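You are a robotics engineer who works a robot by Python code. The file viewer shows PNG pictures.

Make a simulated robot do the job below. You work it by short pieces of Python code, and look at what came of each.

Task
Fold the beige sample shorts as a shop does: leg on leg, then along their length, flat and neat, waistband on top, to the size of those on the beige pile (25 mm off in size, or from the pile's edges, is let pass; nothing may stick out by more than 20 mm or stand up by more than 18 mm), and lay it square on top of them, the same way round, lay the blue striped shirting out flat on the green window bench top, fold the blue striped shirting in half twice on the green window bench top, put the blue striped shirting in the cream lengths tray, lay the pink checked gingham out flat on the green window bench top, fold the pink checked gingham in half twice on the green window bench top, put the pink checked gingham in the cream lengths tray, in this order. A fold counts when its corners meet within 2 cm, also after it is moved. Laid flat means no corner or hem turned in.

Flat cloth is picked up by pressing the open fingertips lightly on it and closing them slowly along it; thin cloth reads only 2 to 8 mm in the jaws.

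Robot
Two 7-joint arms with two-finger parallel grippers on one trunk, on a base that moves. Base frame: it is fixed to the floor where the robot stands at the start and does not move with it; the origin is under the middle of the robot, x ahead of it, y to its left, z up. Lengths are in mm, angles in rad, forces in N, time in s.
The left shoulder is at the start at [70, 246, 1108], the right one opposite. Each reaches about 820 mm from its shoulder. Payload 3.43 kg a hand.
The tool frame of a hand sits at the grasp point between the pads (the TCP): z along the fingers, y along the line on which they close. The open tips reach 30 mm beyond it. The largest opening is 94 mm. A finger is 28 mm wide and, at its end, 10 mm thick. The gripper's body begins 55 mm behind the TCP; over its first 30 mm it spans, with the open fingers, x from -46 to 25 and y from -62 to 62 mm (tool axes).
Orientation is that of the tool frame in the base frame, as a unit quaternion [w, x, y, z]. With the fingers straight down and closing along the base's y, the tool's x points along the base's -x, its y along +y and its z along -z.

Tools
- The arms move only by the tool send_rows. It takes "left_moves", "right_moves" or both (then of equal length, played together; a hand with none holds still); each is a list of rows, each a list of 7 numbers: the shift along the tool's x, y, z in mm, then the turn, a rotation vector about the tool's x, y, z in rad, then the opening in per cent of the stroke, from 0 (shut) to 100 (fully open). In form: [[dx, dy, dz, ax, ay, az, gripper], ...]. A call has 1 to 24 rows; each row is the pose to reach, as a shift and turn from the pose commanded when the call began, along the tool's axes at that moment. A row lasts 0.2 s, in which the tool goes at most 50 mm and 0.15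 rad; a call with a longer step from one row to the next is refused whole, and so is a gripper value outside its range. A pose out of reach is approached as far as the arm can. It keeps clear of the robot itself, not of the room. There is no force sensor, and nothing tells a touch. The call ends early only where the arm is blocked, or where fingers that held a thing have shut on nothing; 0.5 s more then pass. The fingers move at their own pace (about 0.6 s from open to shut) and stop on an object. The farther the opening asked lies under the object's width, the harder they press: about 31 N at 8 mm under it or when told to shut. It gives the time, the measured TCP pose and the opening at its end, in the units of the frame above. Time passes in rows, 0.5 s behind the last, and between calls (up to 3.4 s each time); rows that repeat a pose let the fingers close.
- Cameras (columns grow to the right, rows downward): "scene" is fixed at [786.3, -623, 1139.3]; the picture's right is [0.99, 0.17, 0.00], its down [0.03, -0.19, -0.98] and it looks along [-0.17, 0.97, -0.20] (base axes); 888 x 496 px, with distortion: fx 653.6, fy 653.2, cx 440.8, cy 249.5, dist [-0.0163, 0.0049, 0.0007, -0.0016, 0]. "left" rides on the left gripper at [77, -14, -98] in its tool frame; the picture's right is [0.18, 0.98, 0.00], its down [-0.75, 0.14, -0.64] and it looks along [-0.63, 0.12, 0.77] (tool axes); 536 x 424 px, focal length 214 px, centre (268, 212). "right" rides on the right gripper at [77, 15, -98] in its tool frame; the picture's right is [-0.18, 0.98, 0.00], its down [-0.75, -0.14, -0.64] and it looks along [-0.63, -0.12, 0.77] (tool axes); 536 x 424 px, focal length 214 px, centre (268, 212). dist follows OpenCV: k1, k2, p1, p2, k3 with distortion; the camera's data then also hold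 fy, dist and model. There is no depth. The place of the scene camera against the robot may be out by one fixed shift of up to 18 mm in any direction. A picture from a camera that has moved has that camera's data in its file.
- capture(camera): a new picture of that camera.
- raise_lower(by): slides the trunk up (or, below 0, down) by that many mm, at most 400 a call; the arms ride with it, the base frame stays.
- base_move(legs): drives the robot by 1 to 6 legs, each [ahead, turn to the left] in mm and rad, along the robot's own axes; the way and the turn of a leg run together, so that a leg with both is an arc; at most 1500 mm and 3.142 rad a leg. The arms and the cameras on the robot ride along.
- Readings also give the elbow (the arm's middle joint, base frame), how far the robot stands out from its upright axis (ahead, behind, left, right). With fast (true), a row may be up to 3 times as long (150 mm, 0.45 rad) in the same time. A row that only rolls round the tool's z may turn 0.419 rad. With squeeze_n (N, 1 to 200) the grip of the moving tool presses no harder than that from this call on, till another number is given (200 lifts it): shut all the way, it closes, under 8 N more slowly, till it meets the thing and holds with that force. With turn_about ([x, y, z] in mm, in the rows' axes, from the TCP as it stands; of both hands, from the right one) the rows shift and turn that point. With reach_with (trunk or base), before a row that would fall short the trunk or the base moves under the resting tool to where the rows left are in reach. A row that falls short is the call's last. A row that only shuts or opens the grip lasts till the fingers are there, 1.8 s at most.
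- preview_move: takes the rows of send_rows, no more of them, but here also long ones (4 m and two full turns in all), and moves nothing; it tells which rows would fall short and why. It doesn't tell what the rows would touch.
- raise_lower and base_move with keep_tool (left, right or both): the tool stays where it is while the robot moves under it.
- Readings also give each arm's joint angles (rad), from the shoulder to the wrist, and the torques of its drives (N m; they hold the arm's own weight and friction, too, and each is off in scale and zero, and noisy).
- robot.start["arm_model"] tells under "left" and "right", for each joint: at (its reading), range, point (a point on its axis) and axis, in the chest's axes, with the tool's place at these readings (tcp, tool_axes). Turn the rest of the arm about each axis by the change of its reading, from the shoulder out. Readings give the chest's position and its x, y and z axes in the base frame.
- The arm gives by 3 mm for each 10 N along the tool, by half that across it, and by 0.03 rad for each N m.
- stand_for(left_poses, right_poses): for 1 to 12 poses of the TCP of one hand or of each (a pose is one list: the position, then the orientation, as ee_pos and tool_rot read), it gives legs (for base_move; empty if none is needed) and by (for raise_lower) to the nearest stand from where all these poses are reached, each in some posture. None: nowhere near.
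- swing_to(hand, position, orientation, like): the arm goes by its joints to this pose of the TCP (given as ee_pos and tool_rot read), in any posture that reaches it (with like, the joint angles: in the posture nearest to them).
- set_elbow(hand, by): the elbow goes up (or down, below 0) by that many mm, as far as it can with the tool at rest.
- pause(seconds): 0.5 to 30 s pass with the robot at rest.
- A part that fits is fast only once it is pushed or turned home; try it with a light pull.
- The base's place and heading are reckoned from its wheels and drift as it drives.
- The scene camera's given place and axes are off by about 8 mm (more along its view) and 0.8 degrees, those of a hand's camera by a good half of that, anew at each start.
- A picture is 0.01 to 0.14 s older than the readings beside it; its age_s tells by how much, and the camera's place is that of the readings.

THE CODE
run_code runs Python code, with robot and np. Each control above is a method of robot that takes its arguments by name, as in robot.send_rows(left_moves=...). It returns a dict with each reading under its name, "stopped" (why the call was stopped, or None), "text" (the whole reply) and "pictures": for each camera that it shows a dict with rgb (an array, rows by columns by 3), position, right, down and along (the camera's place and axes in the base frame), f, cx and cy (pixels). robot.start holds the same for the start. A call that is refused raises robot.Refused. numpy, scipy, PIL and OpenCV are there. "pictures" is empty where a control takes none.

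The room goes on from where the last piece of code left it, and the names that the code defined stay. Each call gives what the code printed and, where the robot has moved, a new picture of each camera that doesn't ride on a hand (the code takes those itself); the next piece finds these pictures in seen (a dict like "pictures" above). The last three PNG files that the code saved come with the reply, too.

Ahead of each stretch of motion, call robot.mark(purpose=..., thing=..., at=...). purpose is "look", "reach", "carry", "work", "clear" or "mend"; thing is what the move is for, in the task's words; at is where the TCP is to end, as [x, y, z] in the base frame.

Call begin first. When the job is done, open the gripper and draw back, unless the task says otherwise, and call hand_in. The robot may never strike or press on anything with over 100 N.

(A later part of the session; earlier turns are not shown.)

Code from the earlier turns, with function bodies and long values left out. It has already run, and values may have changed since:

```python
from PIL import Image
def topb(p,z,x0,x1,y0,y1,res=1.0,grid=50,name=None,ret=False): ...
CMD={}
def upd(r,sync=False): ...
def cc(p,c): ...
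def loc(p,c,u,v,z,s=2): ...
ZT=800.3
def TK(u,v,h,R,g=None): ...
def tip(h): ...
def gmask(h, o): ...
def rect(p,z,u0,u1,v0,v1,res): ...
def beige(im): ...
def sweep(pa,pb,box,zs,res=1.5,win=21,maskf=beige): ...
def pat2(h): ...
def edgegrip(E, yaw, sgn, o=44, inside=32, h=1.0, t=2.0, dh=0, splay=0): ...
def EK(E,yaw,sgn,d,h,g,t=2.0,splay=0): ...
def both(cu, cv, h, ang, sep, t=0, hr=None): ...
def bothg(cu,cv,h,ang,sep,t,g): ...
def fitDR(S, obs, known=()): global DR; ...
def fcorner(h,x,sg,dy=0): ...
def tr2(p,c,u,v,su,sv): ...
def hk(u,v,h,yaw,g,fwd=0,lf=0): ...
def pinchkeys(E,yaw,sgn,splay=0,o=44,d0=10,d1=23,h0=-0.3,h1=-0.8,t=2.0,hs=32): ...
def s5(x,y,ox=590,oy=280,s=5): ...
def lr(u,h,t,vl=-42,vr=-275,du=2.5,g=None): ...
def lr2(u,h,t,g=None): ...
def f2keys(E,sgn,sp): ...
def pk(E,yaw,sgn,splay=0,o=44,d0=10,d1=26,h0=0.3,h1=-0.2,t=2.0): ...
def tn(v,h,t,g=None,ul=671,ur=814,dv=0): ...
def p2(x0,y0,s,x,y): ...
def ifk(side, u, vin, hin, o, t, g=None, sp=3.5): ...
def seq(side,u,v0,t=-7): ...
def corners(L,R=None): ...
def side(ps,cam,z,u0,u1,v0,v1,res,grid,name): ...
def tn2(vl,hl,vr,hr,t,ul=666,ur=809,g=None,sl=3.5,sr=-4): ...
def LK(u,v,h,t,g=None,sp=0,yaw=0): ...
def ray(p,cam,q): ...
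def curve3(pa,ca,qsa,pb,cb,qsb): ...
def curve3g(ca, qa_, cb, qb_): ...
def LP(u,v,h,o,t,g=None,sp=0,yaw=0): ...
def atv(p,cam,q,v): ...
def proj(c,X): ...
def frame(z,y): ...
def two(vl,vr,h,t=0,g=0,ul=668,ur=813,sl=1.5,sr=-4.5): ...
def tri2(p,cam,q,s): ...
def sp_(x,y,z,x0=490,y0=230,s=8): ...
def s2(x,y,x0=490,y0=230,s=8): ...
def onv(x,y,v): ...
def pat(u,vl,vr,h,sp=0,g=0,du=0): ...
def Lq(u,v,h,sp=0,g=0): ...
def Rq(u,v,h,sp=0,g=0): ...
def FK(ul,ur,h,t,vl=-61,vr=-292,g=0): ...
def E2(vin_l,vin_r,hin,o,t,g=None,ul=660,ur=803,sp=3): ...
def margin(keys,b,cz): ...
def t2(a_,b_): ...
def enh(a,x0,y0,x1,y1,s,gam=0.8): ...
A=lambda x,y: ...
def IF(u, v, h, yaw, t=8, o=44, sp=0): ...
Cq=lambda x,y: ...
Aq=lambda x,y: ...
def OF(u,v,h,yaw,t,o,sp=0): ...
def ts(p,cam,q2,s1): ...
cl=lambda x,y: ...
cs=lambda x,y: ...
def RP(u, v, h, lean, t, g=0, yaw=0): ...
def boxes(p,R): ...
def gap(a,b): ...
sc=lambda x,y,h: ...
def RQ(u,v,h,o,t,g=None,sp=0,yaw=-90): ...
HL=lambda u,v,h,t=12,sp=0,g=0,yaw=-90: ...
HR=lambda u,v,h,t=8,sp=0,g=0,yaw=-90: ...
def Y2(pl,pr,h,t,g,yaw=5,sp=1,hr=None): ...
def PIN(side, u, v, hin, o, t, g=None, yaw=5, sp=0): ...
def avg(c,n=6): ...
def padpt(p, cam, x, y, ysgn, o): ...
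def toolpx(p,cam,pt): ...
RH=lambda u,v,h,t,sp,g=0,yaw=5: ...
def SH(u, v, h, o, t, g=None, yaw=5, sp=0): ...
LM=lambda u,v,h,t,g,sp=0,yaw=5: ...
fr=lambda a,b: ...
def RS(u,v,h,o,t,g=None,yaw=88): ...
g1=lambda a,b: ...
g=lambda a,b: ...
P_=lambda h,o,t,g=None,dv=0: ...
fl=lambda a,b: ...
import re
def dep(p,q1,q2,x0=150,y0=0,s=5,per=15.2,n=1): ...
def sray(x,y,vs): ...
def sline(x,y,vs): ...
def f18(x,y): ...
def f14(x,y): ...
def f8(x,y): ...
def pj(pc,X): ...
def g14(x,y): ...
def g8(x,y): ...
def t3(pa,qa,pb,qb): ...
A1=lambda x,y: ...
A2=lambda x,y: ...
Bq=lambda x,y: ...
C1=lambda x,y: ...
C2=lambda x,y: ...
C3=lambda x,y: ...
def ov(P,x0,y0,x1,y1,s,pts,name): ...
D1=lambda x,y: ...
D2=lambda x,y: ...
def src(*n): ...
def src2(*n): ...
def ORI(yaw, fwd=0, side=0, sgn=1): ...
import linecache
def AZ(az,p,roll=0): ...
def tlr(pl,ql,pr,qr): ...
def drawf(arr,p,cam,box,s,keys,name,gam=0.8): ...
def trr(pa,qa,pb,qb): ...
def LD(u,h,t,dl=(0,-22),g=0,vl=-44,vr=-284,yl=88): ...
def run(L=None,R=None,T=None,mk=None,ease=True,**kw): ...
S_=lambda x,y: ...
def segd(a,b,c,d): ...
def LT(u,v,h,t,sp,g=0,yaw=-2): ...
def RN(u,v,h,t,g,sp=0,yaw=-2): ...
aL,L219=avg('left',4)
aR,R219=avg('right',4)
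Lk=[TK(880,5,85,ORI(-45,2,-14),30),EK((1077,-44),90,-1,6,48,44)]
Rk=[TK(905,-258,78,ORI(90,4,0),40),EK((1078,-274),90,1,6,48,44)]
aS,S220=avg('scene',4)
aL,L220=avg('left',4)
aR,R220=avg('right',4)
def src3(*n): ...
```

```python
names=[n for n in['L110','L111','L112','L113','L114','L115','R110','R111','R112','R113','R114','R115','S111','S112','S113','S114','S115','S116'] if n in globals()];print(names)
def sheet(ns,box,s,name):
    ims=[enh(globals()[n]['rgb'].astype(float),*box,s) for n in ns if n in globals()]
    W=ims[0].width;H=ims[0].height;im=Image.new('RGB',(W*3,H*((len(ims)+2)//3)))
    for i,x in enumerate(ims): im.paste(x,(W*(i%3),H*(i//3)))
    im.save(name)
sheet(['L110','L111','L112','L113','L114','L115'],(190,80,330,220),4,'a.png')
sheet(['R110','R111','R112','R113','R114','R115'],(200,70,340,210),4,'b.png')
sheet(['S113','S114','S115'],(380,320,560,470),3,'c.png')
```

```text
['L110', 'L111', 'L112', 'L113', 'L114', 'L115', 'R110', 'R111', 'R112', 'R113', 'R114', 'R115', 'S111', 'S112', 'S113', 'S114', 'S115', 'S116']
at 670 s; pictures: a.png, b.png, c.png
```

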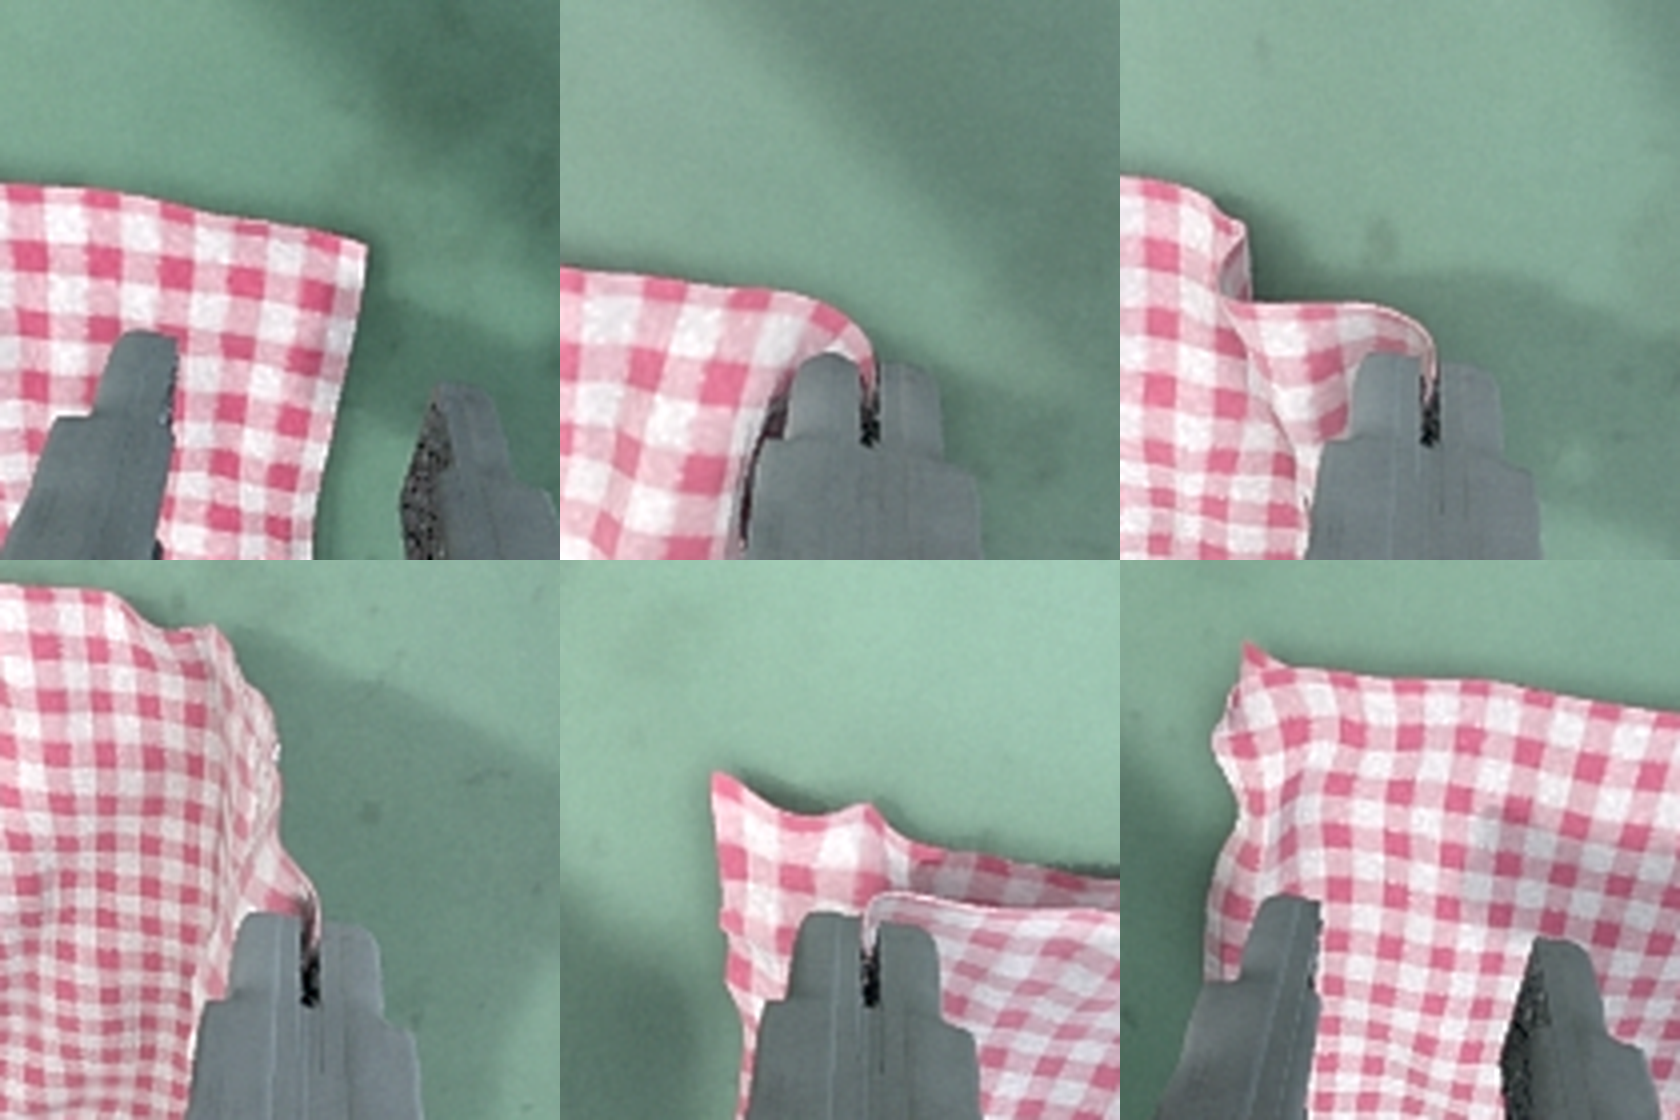

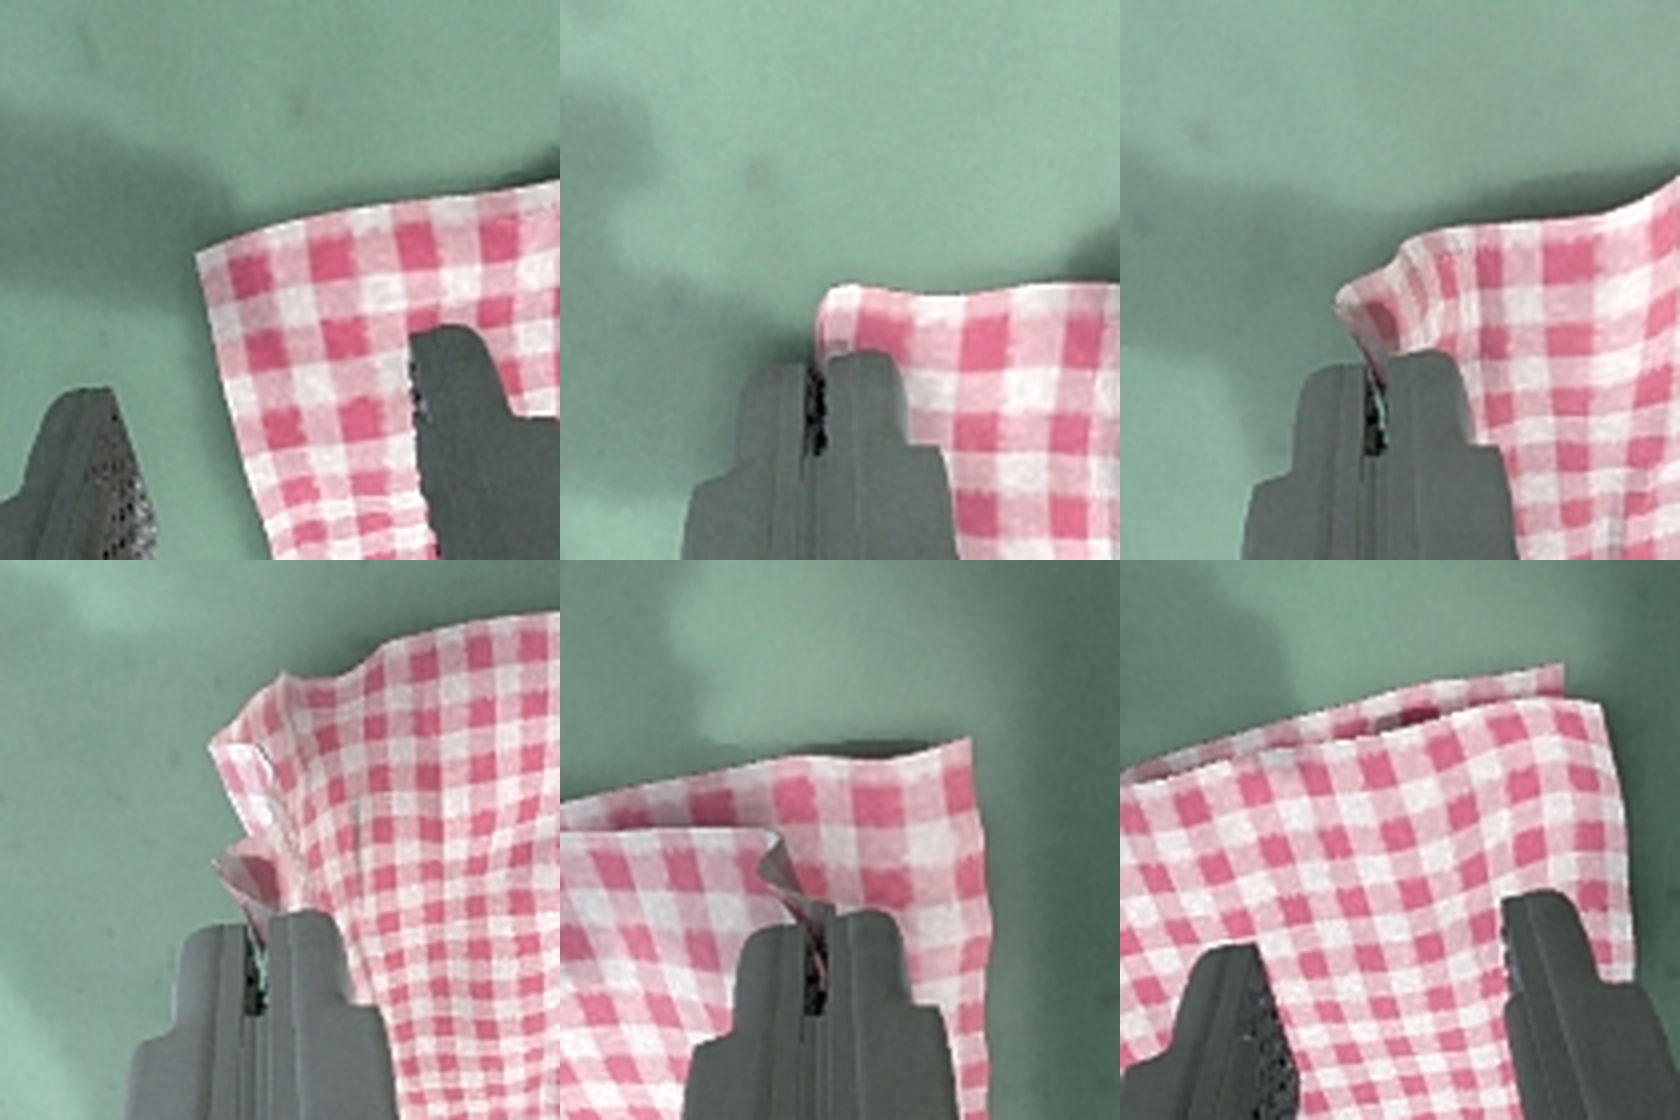

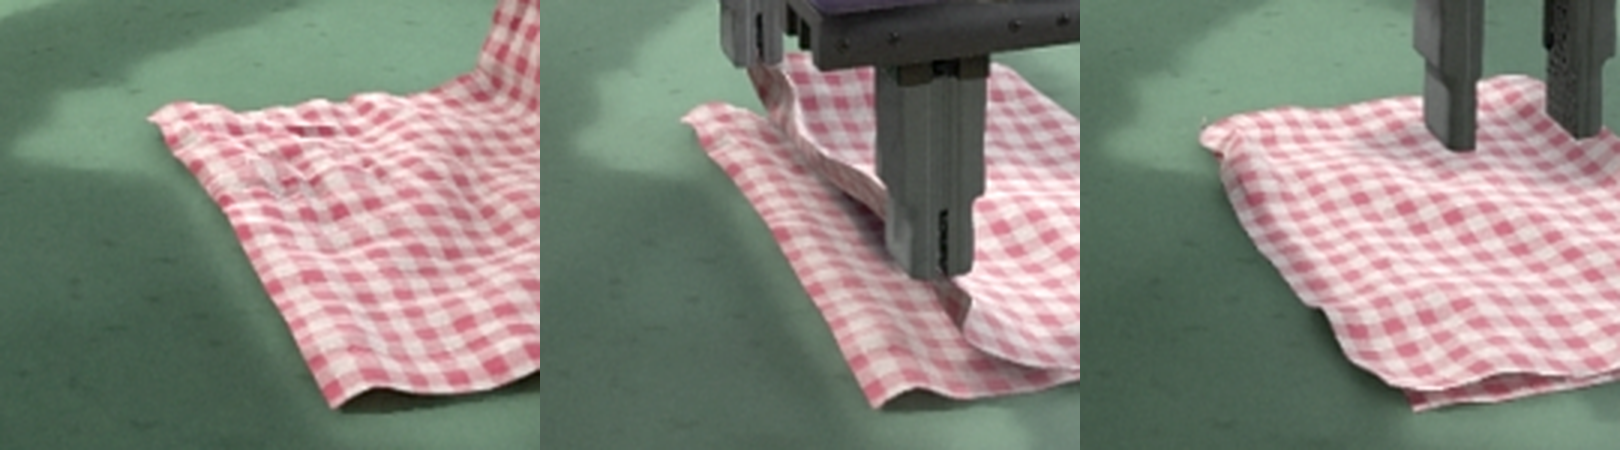

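```python
EFL=(1062.5,-42);EFR=(1084,-269)
Lk=pk(EFL,90,-1,d0=7,d1=27,h0=-0.3,h1=-0.8);Rk=pk(EFR,90,1,d0=8,d1=27,h0=-0.5,h1=-1.0)
r=run(L=Lk,R=Rk,T=[3,2,1,6,2],mk='reach',ease=False)
aS,S221=avg('scene',4);enh(aS,620,290,860,430,5).save('a.png')
aL,L221=avg('left',4);enh(aL,190,110,330,230,7).save('b.png')
aR,R221=avg('right',4);enh(aR,200,100,340,220,7).save('c.png')
```

```text
rows 14 {'left': [14.315, 0.0], 'right': [13.503, 0.0]}
every row is in reach
rows 14 {'left': [14.315, 0.0], 'right': [13.503, 0.0]}
!! time: 674.0
left_ee_pos: [961.4, 389.5, 832.5]
left_tool_rot: [-0.008, 0.542, 0.84, -0.015]
left_opening: 1.9
left_joint angles: [1.787, 0.11, 0.787, 0.939, -0.476, -1.381, -0.579]
left_joint torques: [19.61, 1.74, 3.17, -4.07, -0.2, 0.01, 0.08]
left_elbow: [656.0, 427.0, 1145.0]
right_ee_pos: [1075.8, 194.1, 831.7]
right_tool_rot: [0.014, 0.841, -0.541, -0.01]
right_opening: 4.1
right_joint angles: [1.686, 0.052, 0.81, 0.674, -0.422, -1.499, -0.717]
right_joint torques: [28.58, -0.09, 2.54, -5.53, 0.11, -0.08, -0.03]
right_elbow: [853.0, -30.0, 1116.0]
left joints allow a turn about the tool's z of: [2.618, -4.014]
right joints allow a turn about the tool's z of: [4.014, -2.443]
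trunk travel left (down, up): [-683.0, 157.0]
robot x, y, heading: [426.7, 50.3, 0.403]
stands out: [720.0, 270.0, 340.0, 320.0]
chest position: [426.9, 50.8, 1102.4]
chest axes: [[0.9209, 0.3897, 0.0002], [-0.3897, 0.9209, 0.0], [-0.0002, -0.0001, 1.0]]
stopped in row 12 (right hand): the held thing left the tool; the commanded pose is now the measured one
t 674.0 stopped stopped in row 12 (right hand): the held thing left the tool; the commanded pose is now the measured one base [ 409.3 -130.8   -1.4] chest z 1102.4
left [1036.4  -43.4  832.5] err [-0.1 -1.4  2.2] rot err [-0.2 -0.1 -0.1] open 1.9 q [1.79, 0.11, 0.79, 0.94, -0.48, -1.38, -0.58] elbow [ 774.  117. 1145.]
right [1059.7 -268.6  831.7] err [1.6 0.4 1.6] rot err [ 0.1 -0.   0. ] open 4.1 q [1.69, 0.05, 0.81, 0.67, -0.42, -1.5, -0.72] elbow [ 764. -380. 1116.]
at 674 s; pictures: scene, a.png, b.png, c.png
```

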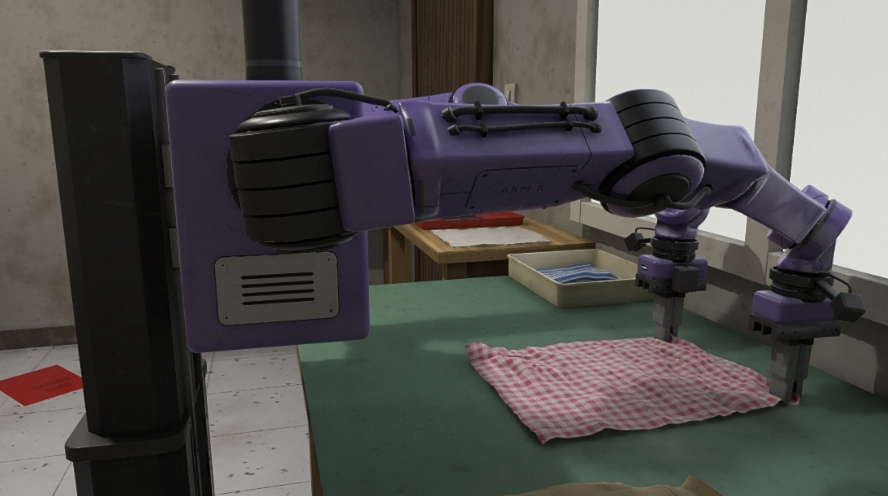

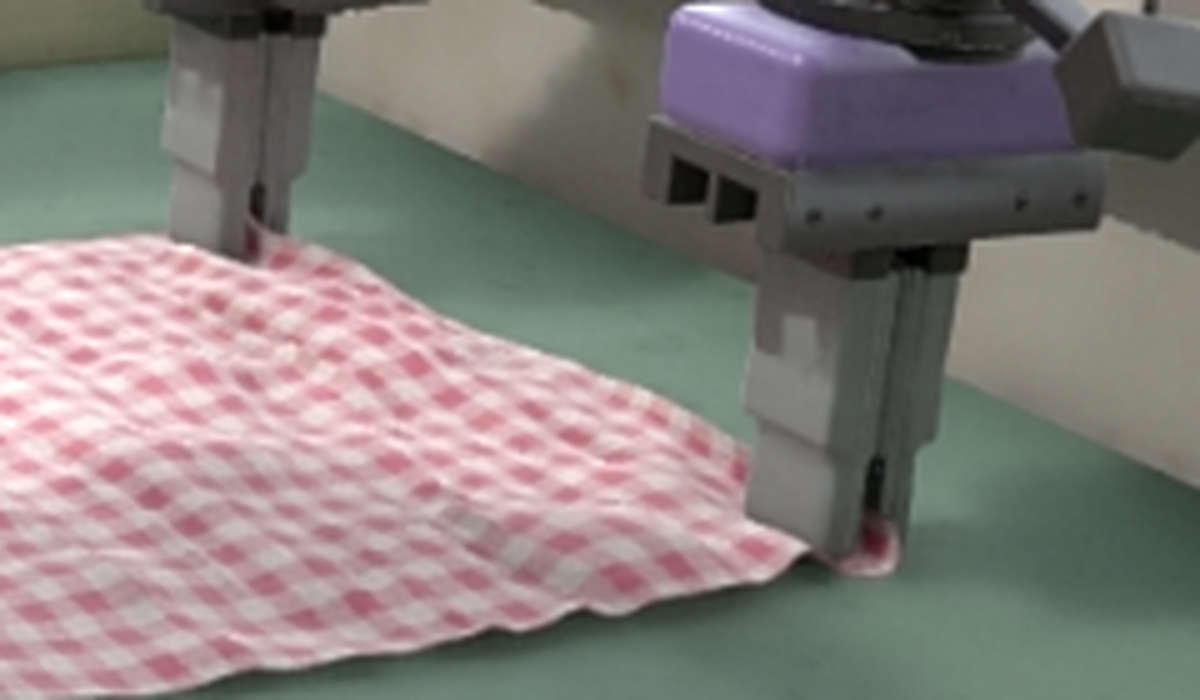

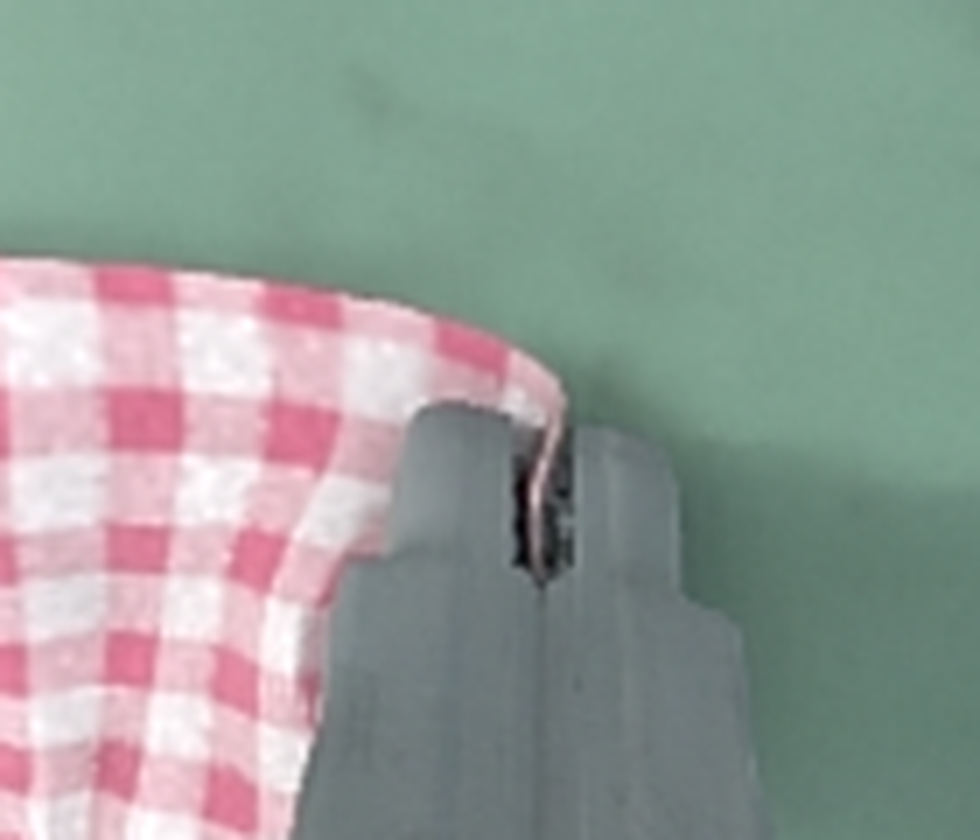

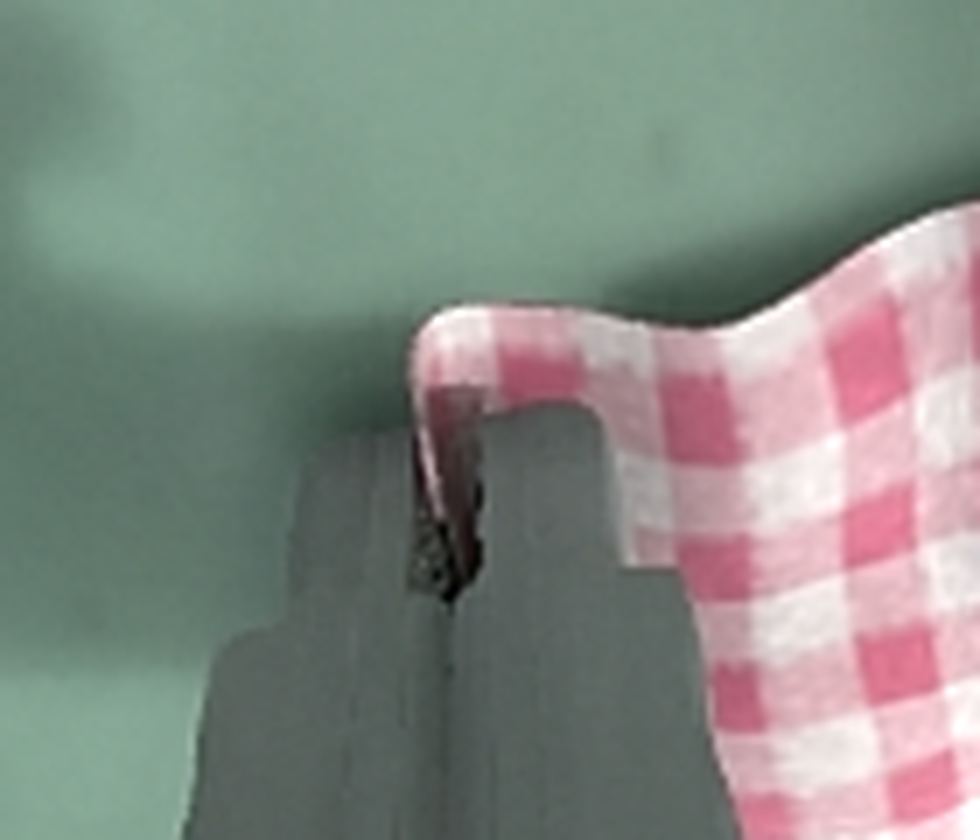

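```python
upd(r,True);CMD['left'][2]=0.;CMD['right'][2]=0.
tl,tr_=tip('left'),tip('right');print(tl,tr_)
k0=FK(tl[0],tr_[0],1.5,-2,tl[1],tr_[1])
r=run(L=[k0[0]],R=[k0[1]],T=[3],mk='reach')
if r and not r['stopped']:
    ks=[FK(1036,1057,14,0,-43,-269),FK(1018,1038,46,6,-43,-270)]
    r=run(L=[k[0] for k in ks],R=[k[1] for k in ks],T=[2,3],mk='work')
aS,S222=avg('scene',4);enh(aS,620,270,860,430,5).save('a.png')
aL,L222=avg('left',4);enh(aL,190,110,330,230,7).save('b.png')
aR,R222=avg('right',4);enh(aR,200,100,340,220,7).save('c.png')
```

```text
[1035.4  -43.4    2.2] [1058.6 -268.5    1.4]
rows 3 {'left': [0.294, 0.001], 'right': [0.047, 0.001]}
every row is in reach
rows 3 {'left': [0.294, 0.001], 'right': [0.047, 0.001]}
t 675.2 stopped None base [ 409.3 -130.9   -1.4] chest z 1102.5
left [1036.9  -42.9  831.5] err [ 0.5  0.5 -0.3] rot err [-0.2  0.  -0.1] open 1.9 q [1.78, 0.11, 0.78, 0.93, -0.48, -1.38, -0.58] elbow [ 775.  117. 1144.]
right [1059.7 -268.6  831.7] err [ 0.  -0.1 -0.1] rot err [ 0.1 -0.   0. ] open 1.9 q [1.69, 0.05, 0.81, 0.68, -0.42, -1.5, -0.72] elbow [ 764. -380. 1116.]
rows 5 {'left': [15.808, 0.042], 'right': [15.852, 0.042]}
every row is in reach
rows 5 {'left': [15.808, 0.042], 'right': [15.852, 0.042]}
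t 676.7 stopped None base [ 409.3 -130.8   -1.4] chest z 1102.5
left [1016.2  -42.1  875.1] err [ 1.3  0.9 -1. ] rot err [-0.1  0.1 -0.1] open 1.9 q [2.01, 0.2, 0.73, 1.29, -0.62, -1.17, -0.48] elbow [ 757.  145. 1206.]
right [1035.  -269.9  875.9] err [ 0.1  0.1 -0.2] rot err [-0.1  0.4 -0. ] open 1.9 q [1.96, 0.2, 0.74, 1.16, -0.58, -1.23, -0.61] elbow [ 746. -424. 1191.]
at 677 s; pictures: scene, a.png, b.png, c.png
```

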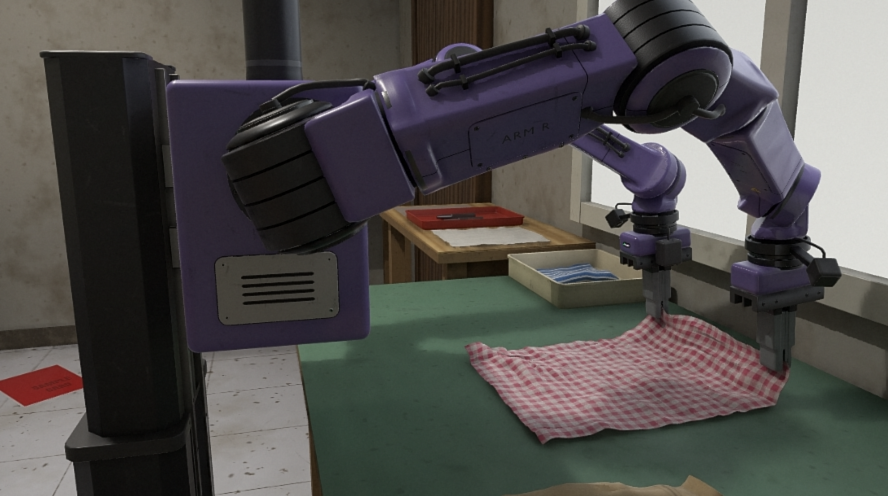

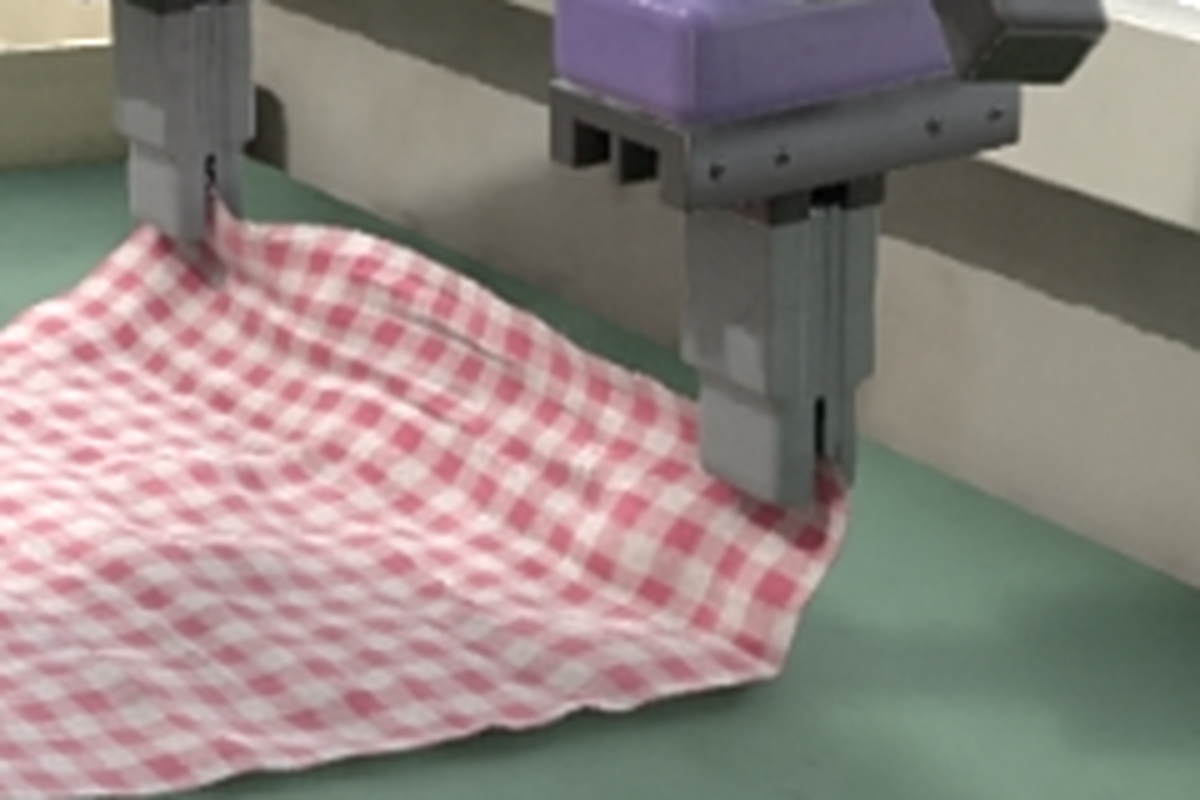

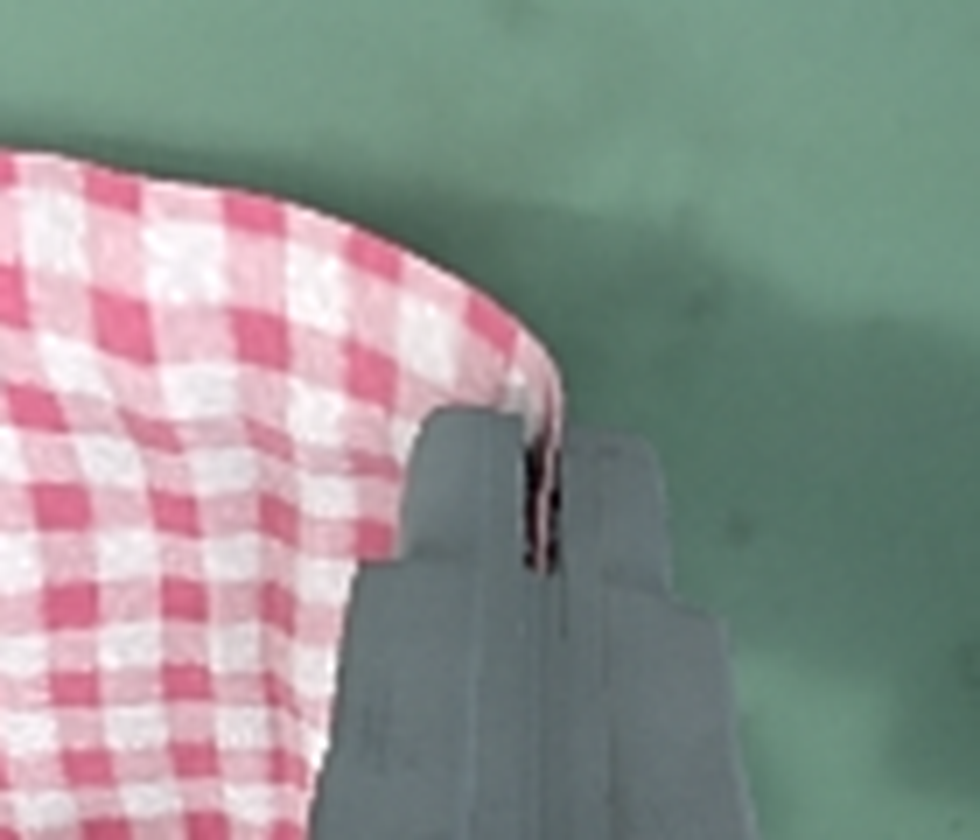

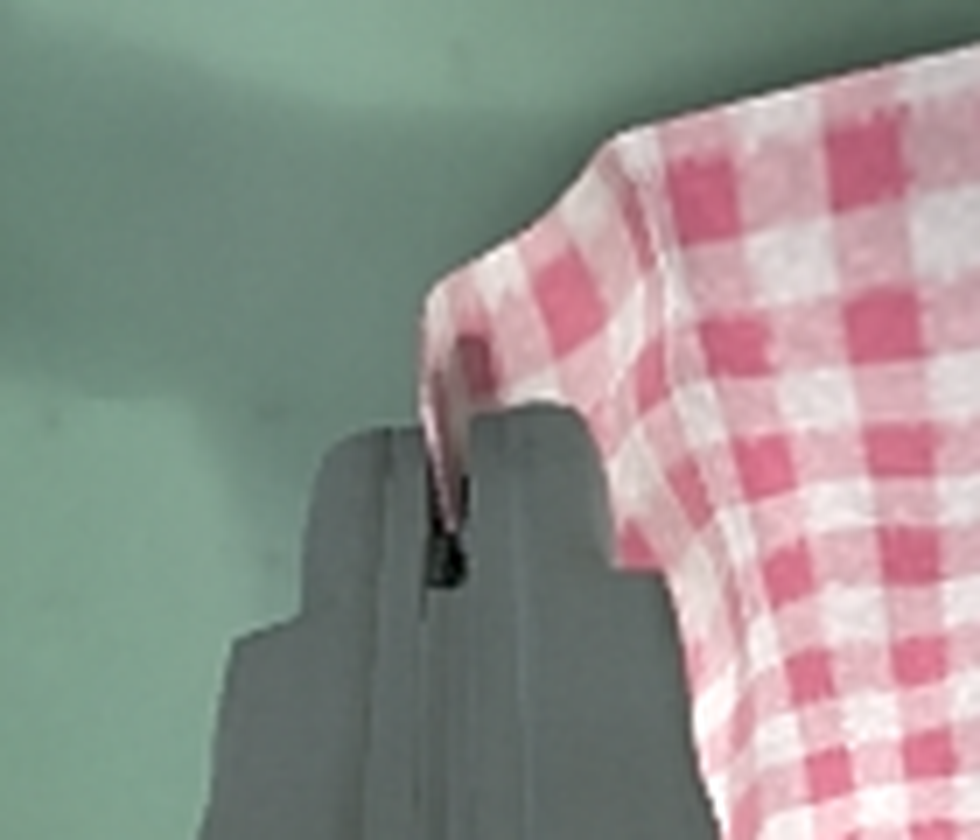

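```python
ks=[FK(995,1014,82,4,-43,-272),FK(952,969,122,2,-43,-274),FK(898,913,150,2,-44,-276),FK(845,857,140,4,-44,-277),FK(788,797,100,8,-44,-278),FK(745,750,54,10,-44,-278)]
r=run(L=[k[0] for k in ks],R=[k[1] for k in ks],T=[2,3,3,3,4,4],mk='work')
aS,S223=avg('scene',4);enh(aS,440,290,720,460,4).save('a.png')
aL,L223=avg('left',4);enh(aL,130,40,536,260,3).save('b.png')
aR,R223=avg('right',4);enh(aR,0,40,406,260,3).save('c.png')
```

```text
rows 19 {'left': [22.859, 0.019], 'right': [23.194, 0.019]}
every row is in reach
rows 19 {'left': [22.859, 0.019], 'right': [23.194, 0.019]}
t 681.3 stopped None base [ 409.3 -130.8   -1.4] chest z 1102.3
left [740.5 -43.4 882.3] err [ 0.7  0.6 -1.5] rot err [ 0.   0.  -0.1] open 1.9 q [2.62, 0.19, 0.66, 2.44, -1.08, -0.66, 0.27] elbow [ 652.  148. 1340.]
right [ 745.1 -276.6  884. ] err [0.3 1.4 0.2] rot err [-0.1  0.2 -0.1] open 1.9 q [2.61, 0.4, 0.56, 2.48, -1.17, -0.75, 0.15] elbow [ 630. -481. 1325.]
at 681 s; pictures: scene, a.png, b.png, c.png
```

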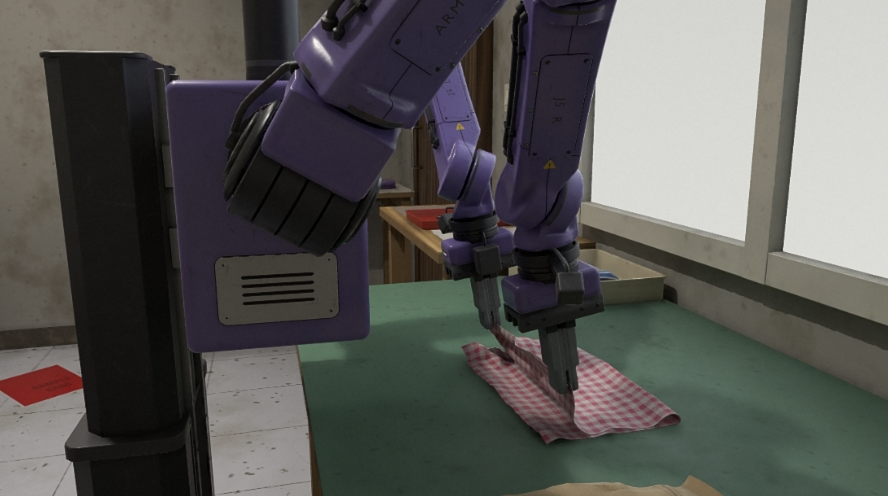

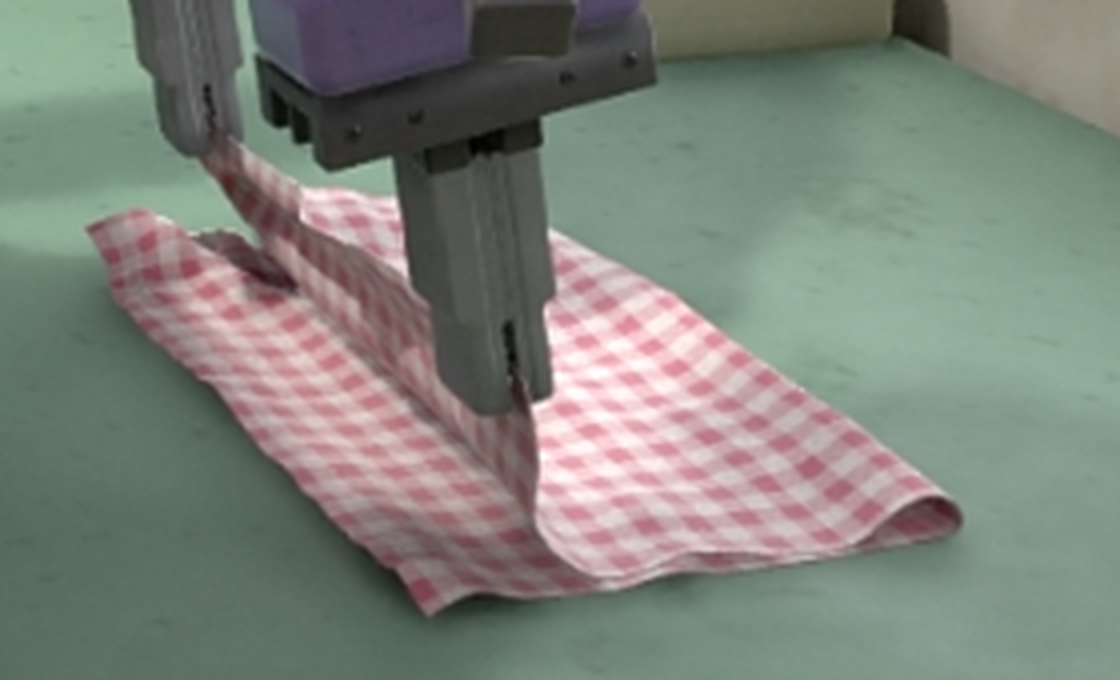

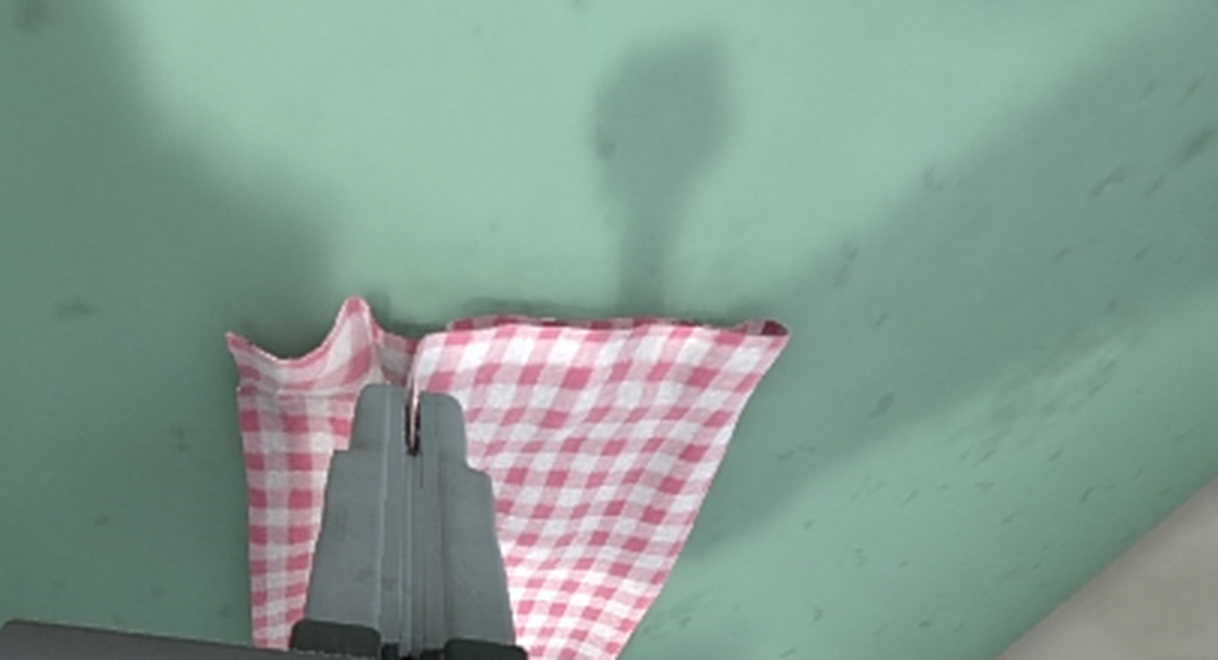

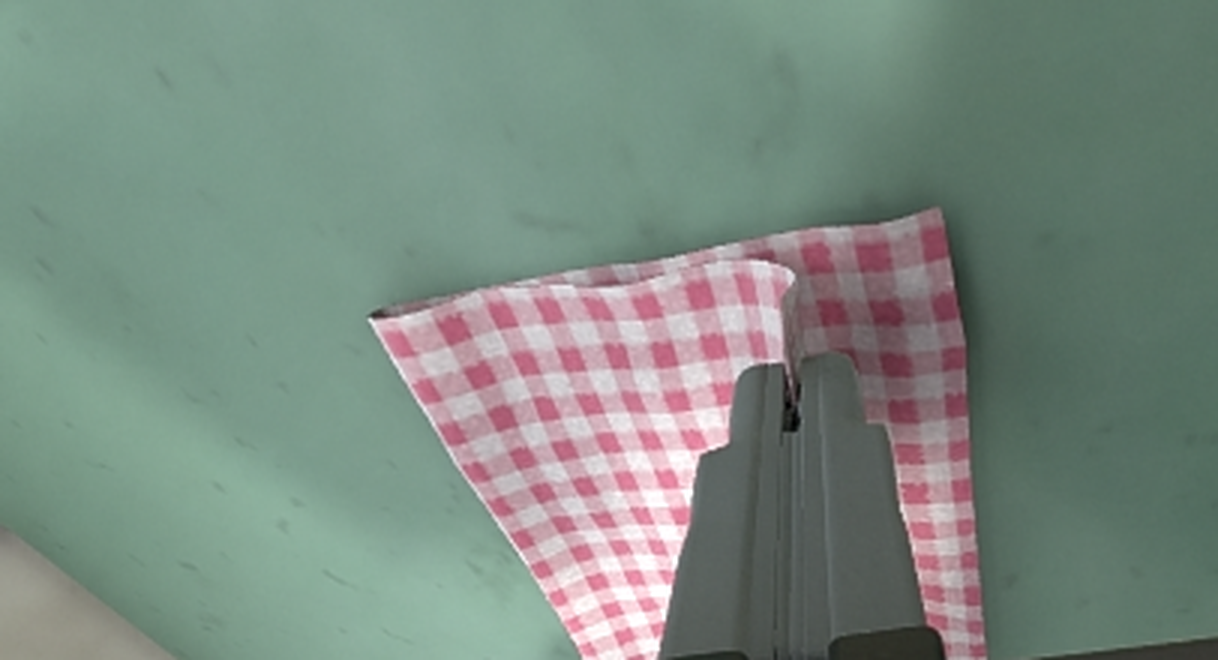

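```python
pr=lambda x,y:p2(0,40,3,x,y);pl=lambda x,y:p2(130,40,3,x,y);S_=lambda x,y:(440+x/4-.5,290+y/4-.5)
print('NR',ts(R223,'right',pr(940,208),S_(430,617)),loc(R223,'right',*pr(940,208),ZT+2),'apex',ts(R223,'right',pr(368,319),S_(962,520)))
print('bend',ts(R223,'right',pr(793,272),S_(537,520)),'low',ts(R223,'right',pr(740,260),S_(600,577)))
print('NL',ts(L223,'left',pl(227,332),S_(85,229)),'apexL',[loc(L223,'left',*pl(790,335),ZT+h) for h in(6,10)])
enh(aR,110,95,330,190,6).save('c.png');enh(aL,195,125,400,200,6).save('b.png');enh(aS,530,370,690,455,8).save('a.png')
```

```text
NR (array([ 722.7, -299.5,    2.5]), [1.1, 1.1]) [ 721.8 -298.8  802.3] apex (array([ 893.8, -291.5,    4.4]), [0.3, 0.3])
bend (array([ 755. , -296.7,   25.2]), [0.9, 0.9]) low (array([ 774.7, -294.5,    4.3]), [2.1, 2.1])
NL (array([703.2, -35. ,  23. ]), [0.8, 0.8]) apexL [array([880.5, -25.7, 806.3]), array([876.6, -24.2, 810.3])]
at 681 s; pictures: c.png, b.png, a.png
```

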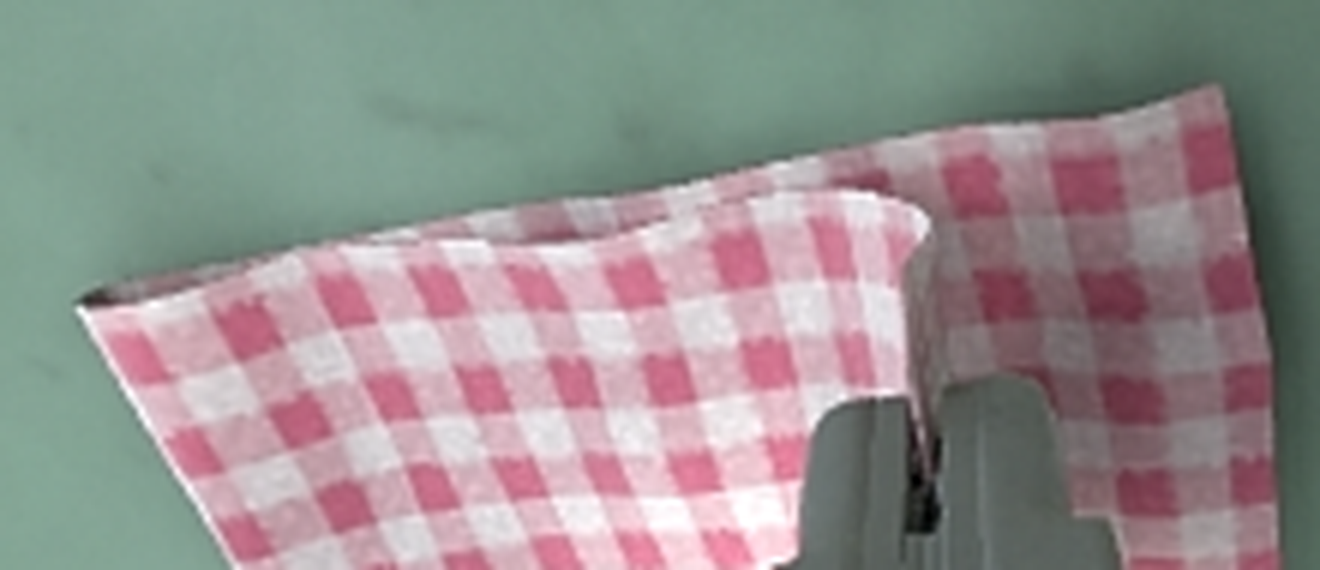

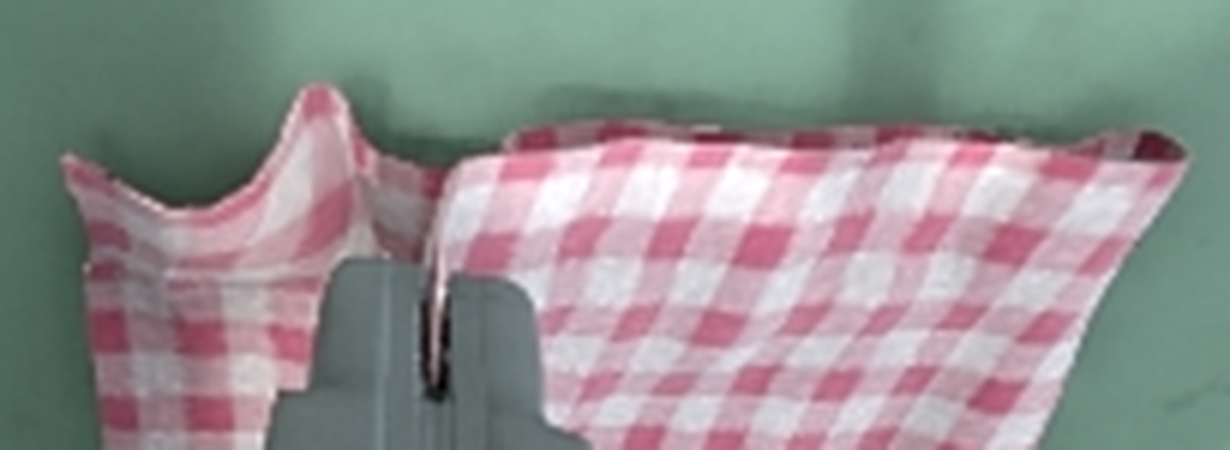

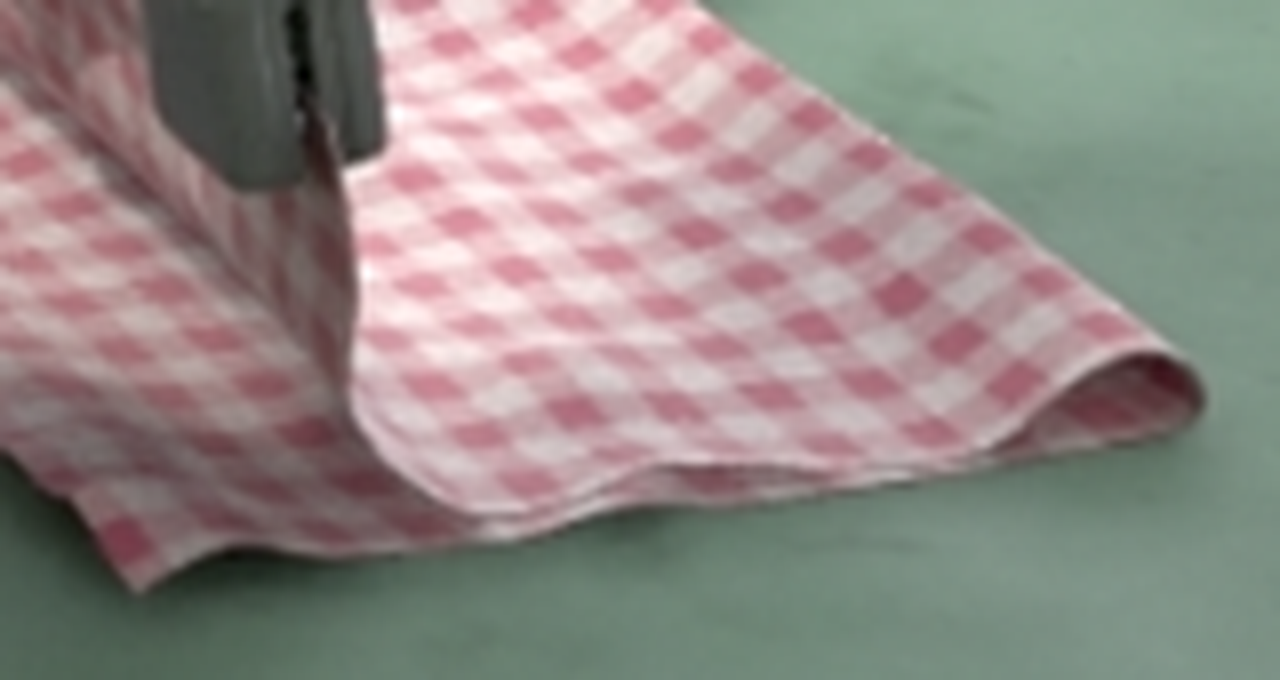

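```python
ks=[FK(790,808,100,7,-45,-277),FK(842,876,140,3,-46,-276),FK(800,838,126,5,-47,-277),FK(758,797,86,7,-48,-279),FK(733,766,54,7,-49,-281)]
r=run(L=[k[0] for k in ks],R=[k[1] for k in ks],T=[3,4,4,4,3],mk='work')
aS,S224=avg('scene',4);enh(aS,440,290,720,460,4).save('a.png')
aL,L224=avg('left',4);enh(aL,195,115,420,215,6).save('b.png')
aR,R224=avg('right',4);enh(aR,110,90,340,200,6).save('c.png')
```

```text
rows 18 {'left': [24.469, 0.019], 'right': [28.003, 0.019]}
every row is in reach
rows 18 {'left': [24.469, 0.019], 'right': [28.003, 0.019]}
t 685.4 stopped None base [ 409.3 -130.8   -1.4] chest z 1102.4
left [730.4 -48.5 882.7] err [ 1.1  0.5 -1.4] rot err [-0.2  0.2  0.2] open 1.9 q [2.6, 0.21, 0.68, 2.43, -0.98, -0.69, 0.21] elbow [ 655.  151. 1337.]
right [ 762.2 -280.1  884.4] err [-0.1  0.9  0.3] rot err [0.1 0.3 0.1] open 1.9 q [2.56, 0.45, 0.56, 2.4, -1.06, -0.82, 0.02] elbow [ 639. -494. 1312.]
at 685 s; pictures: scene, a.png, b.png, c.png
```

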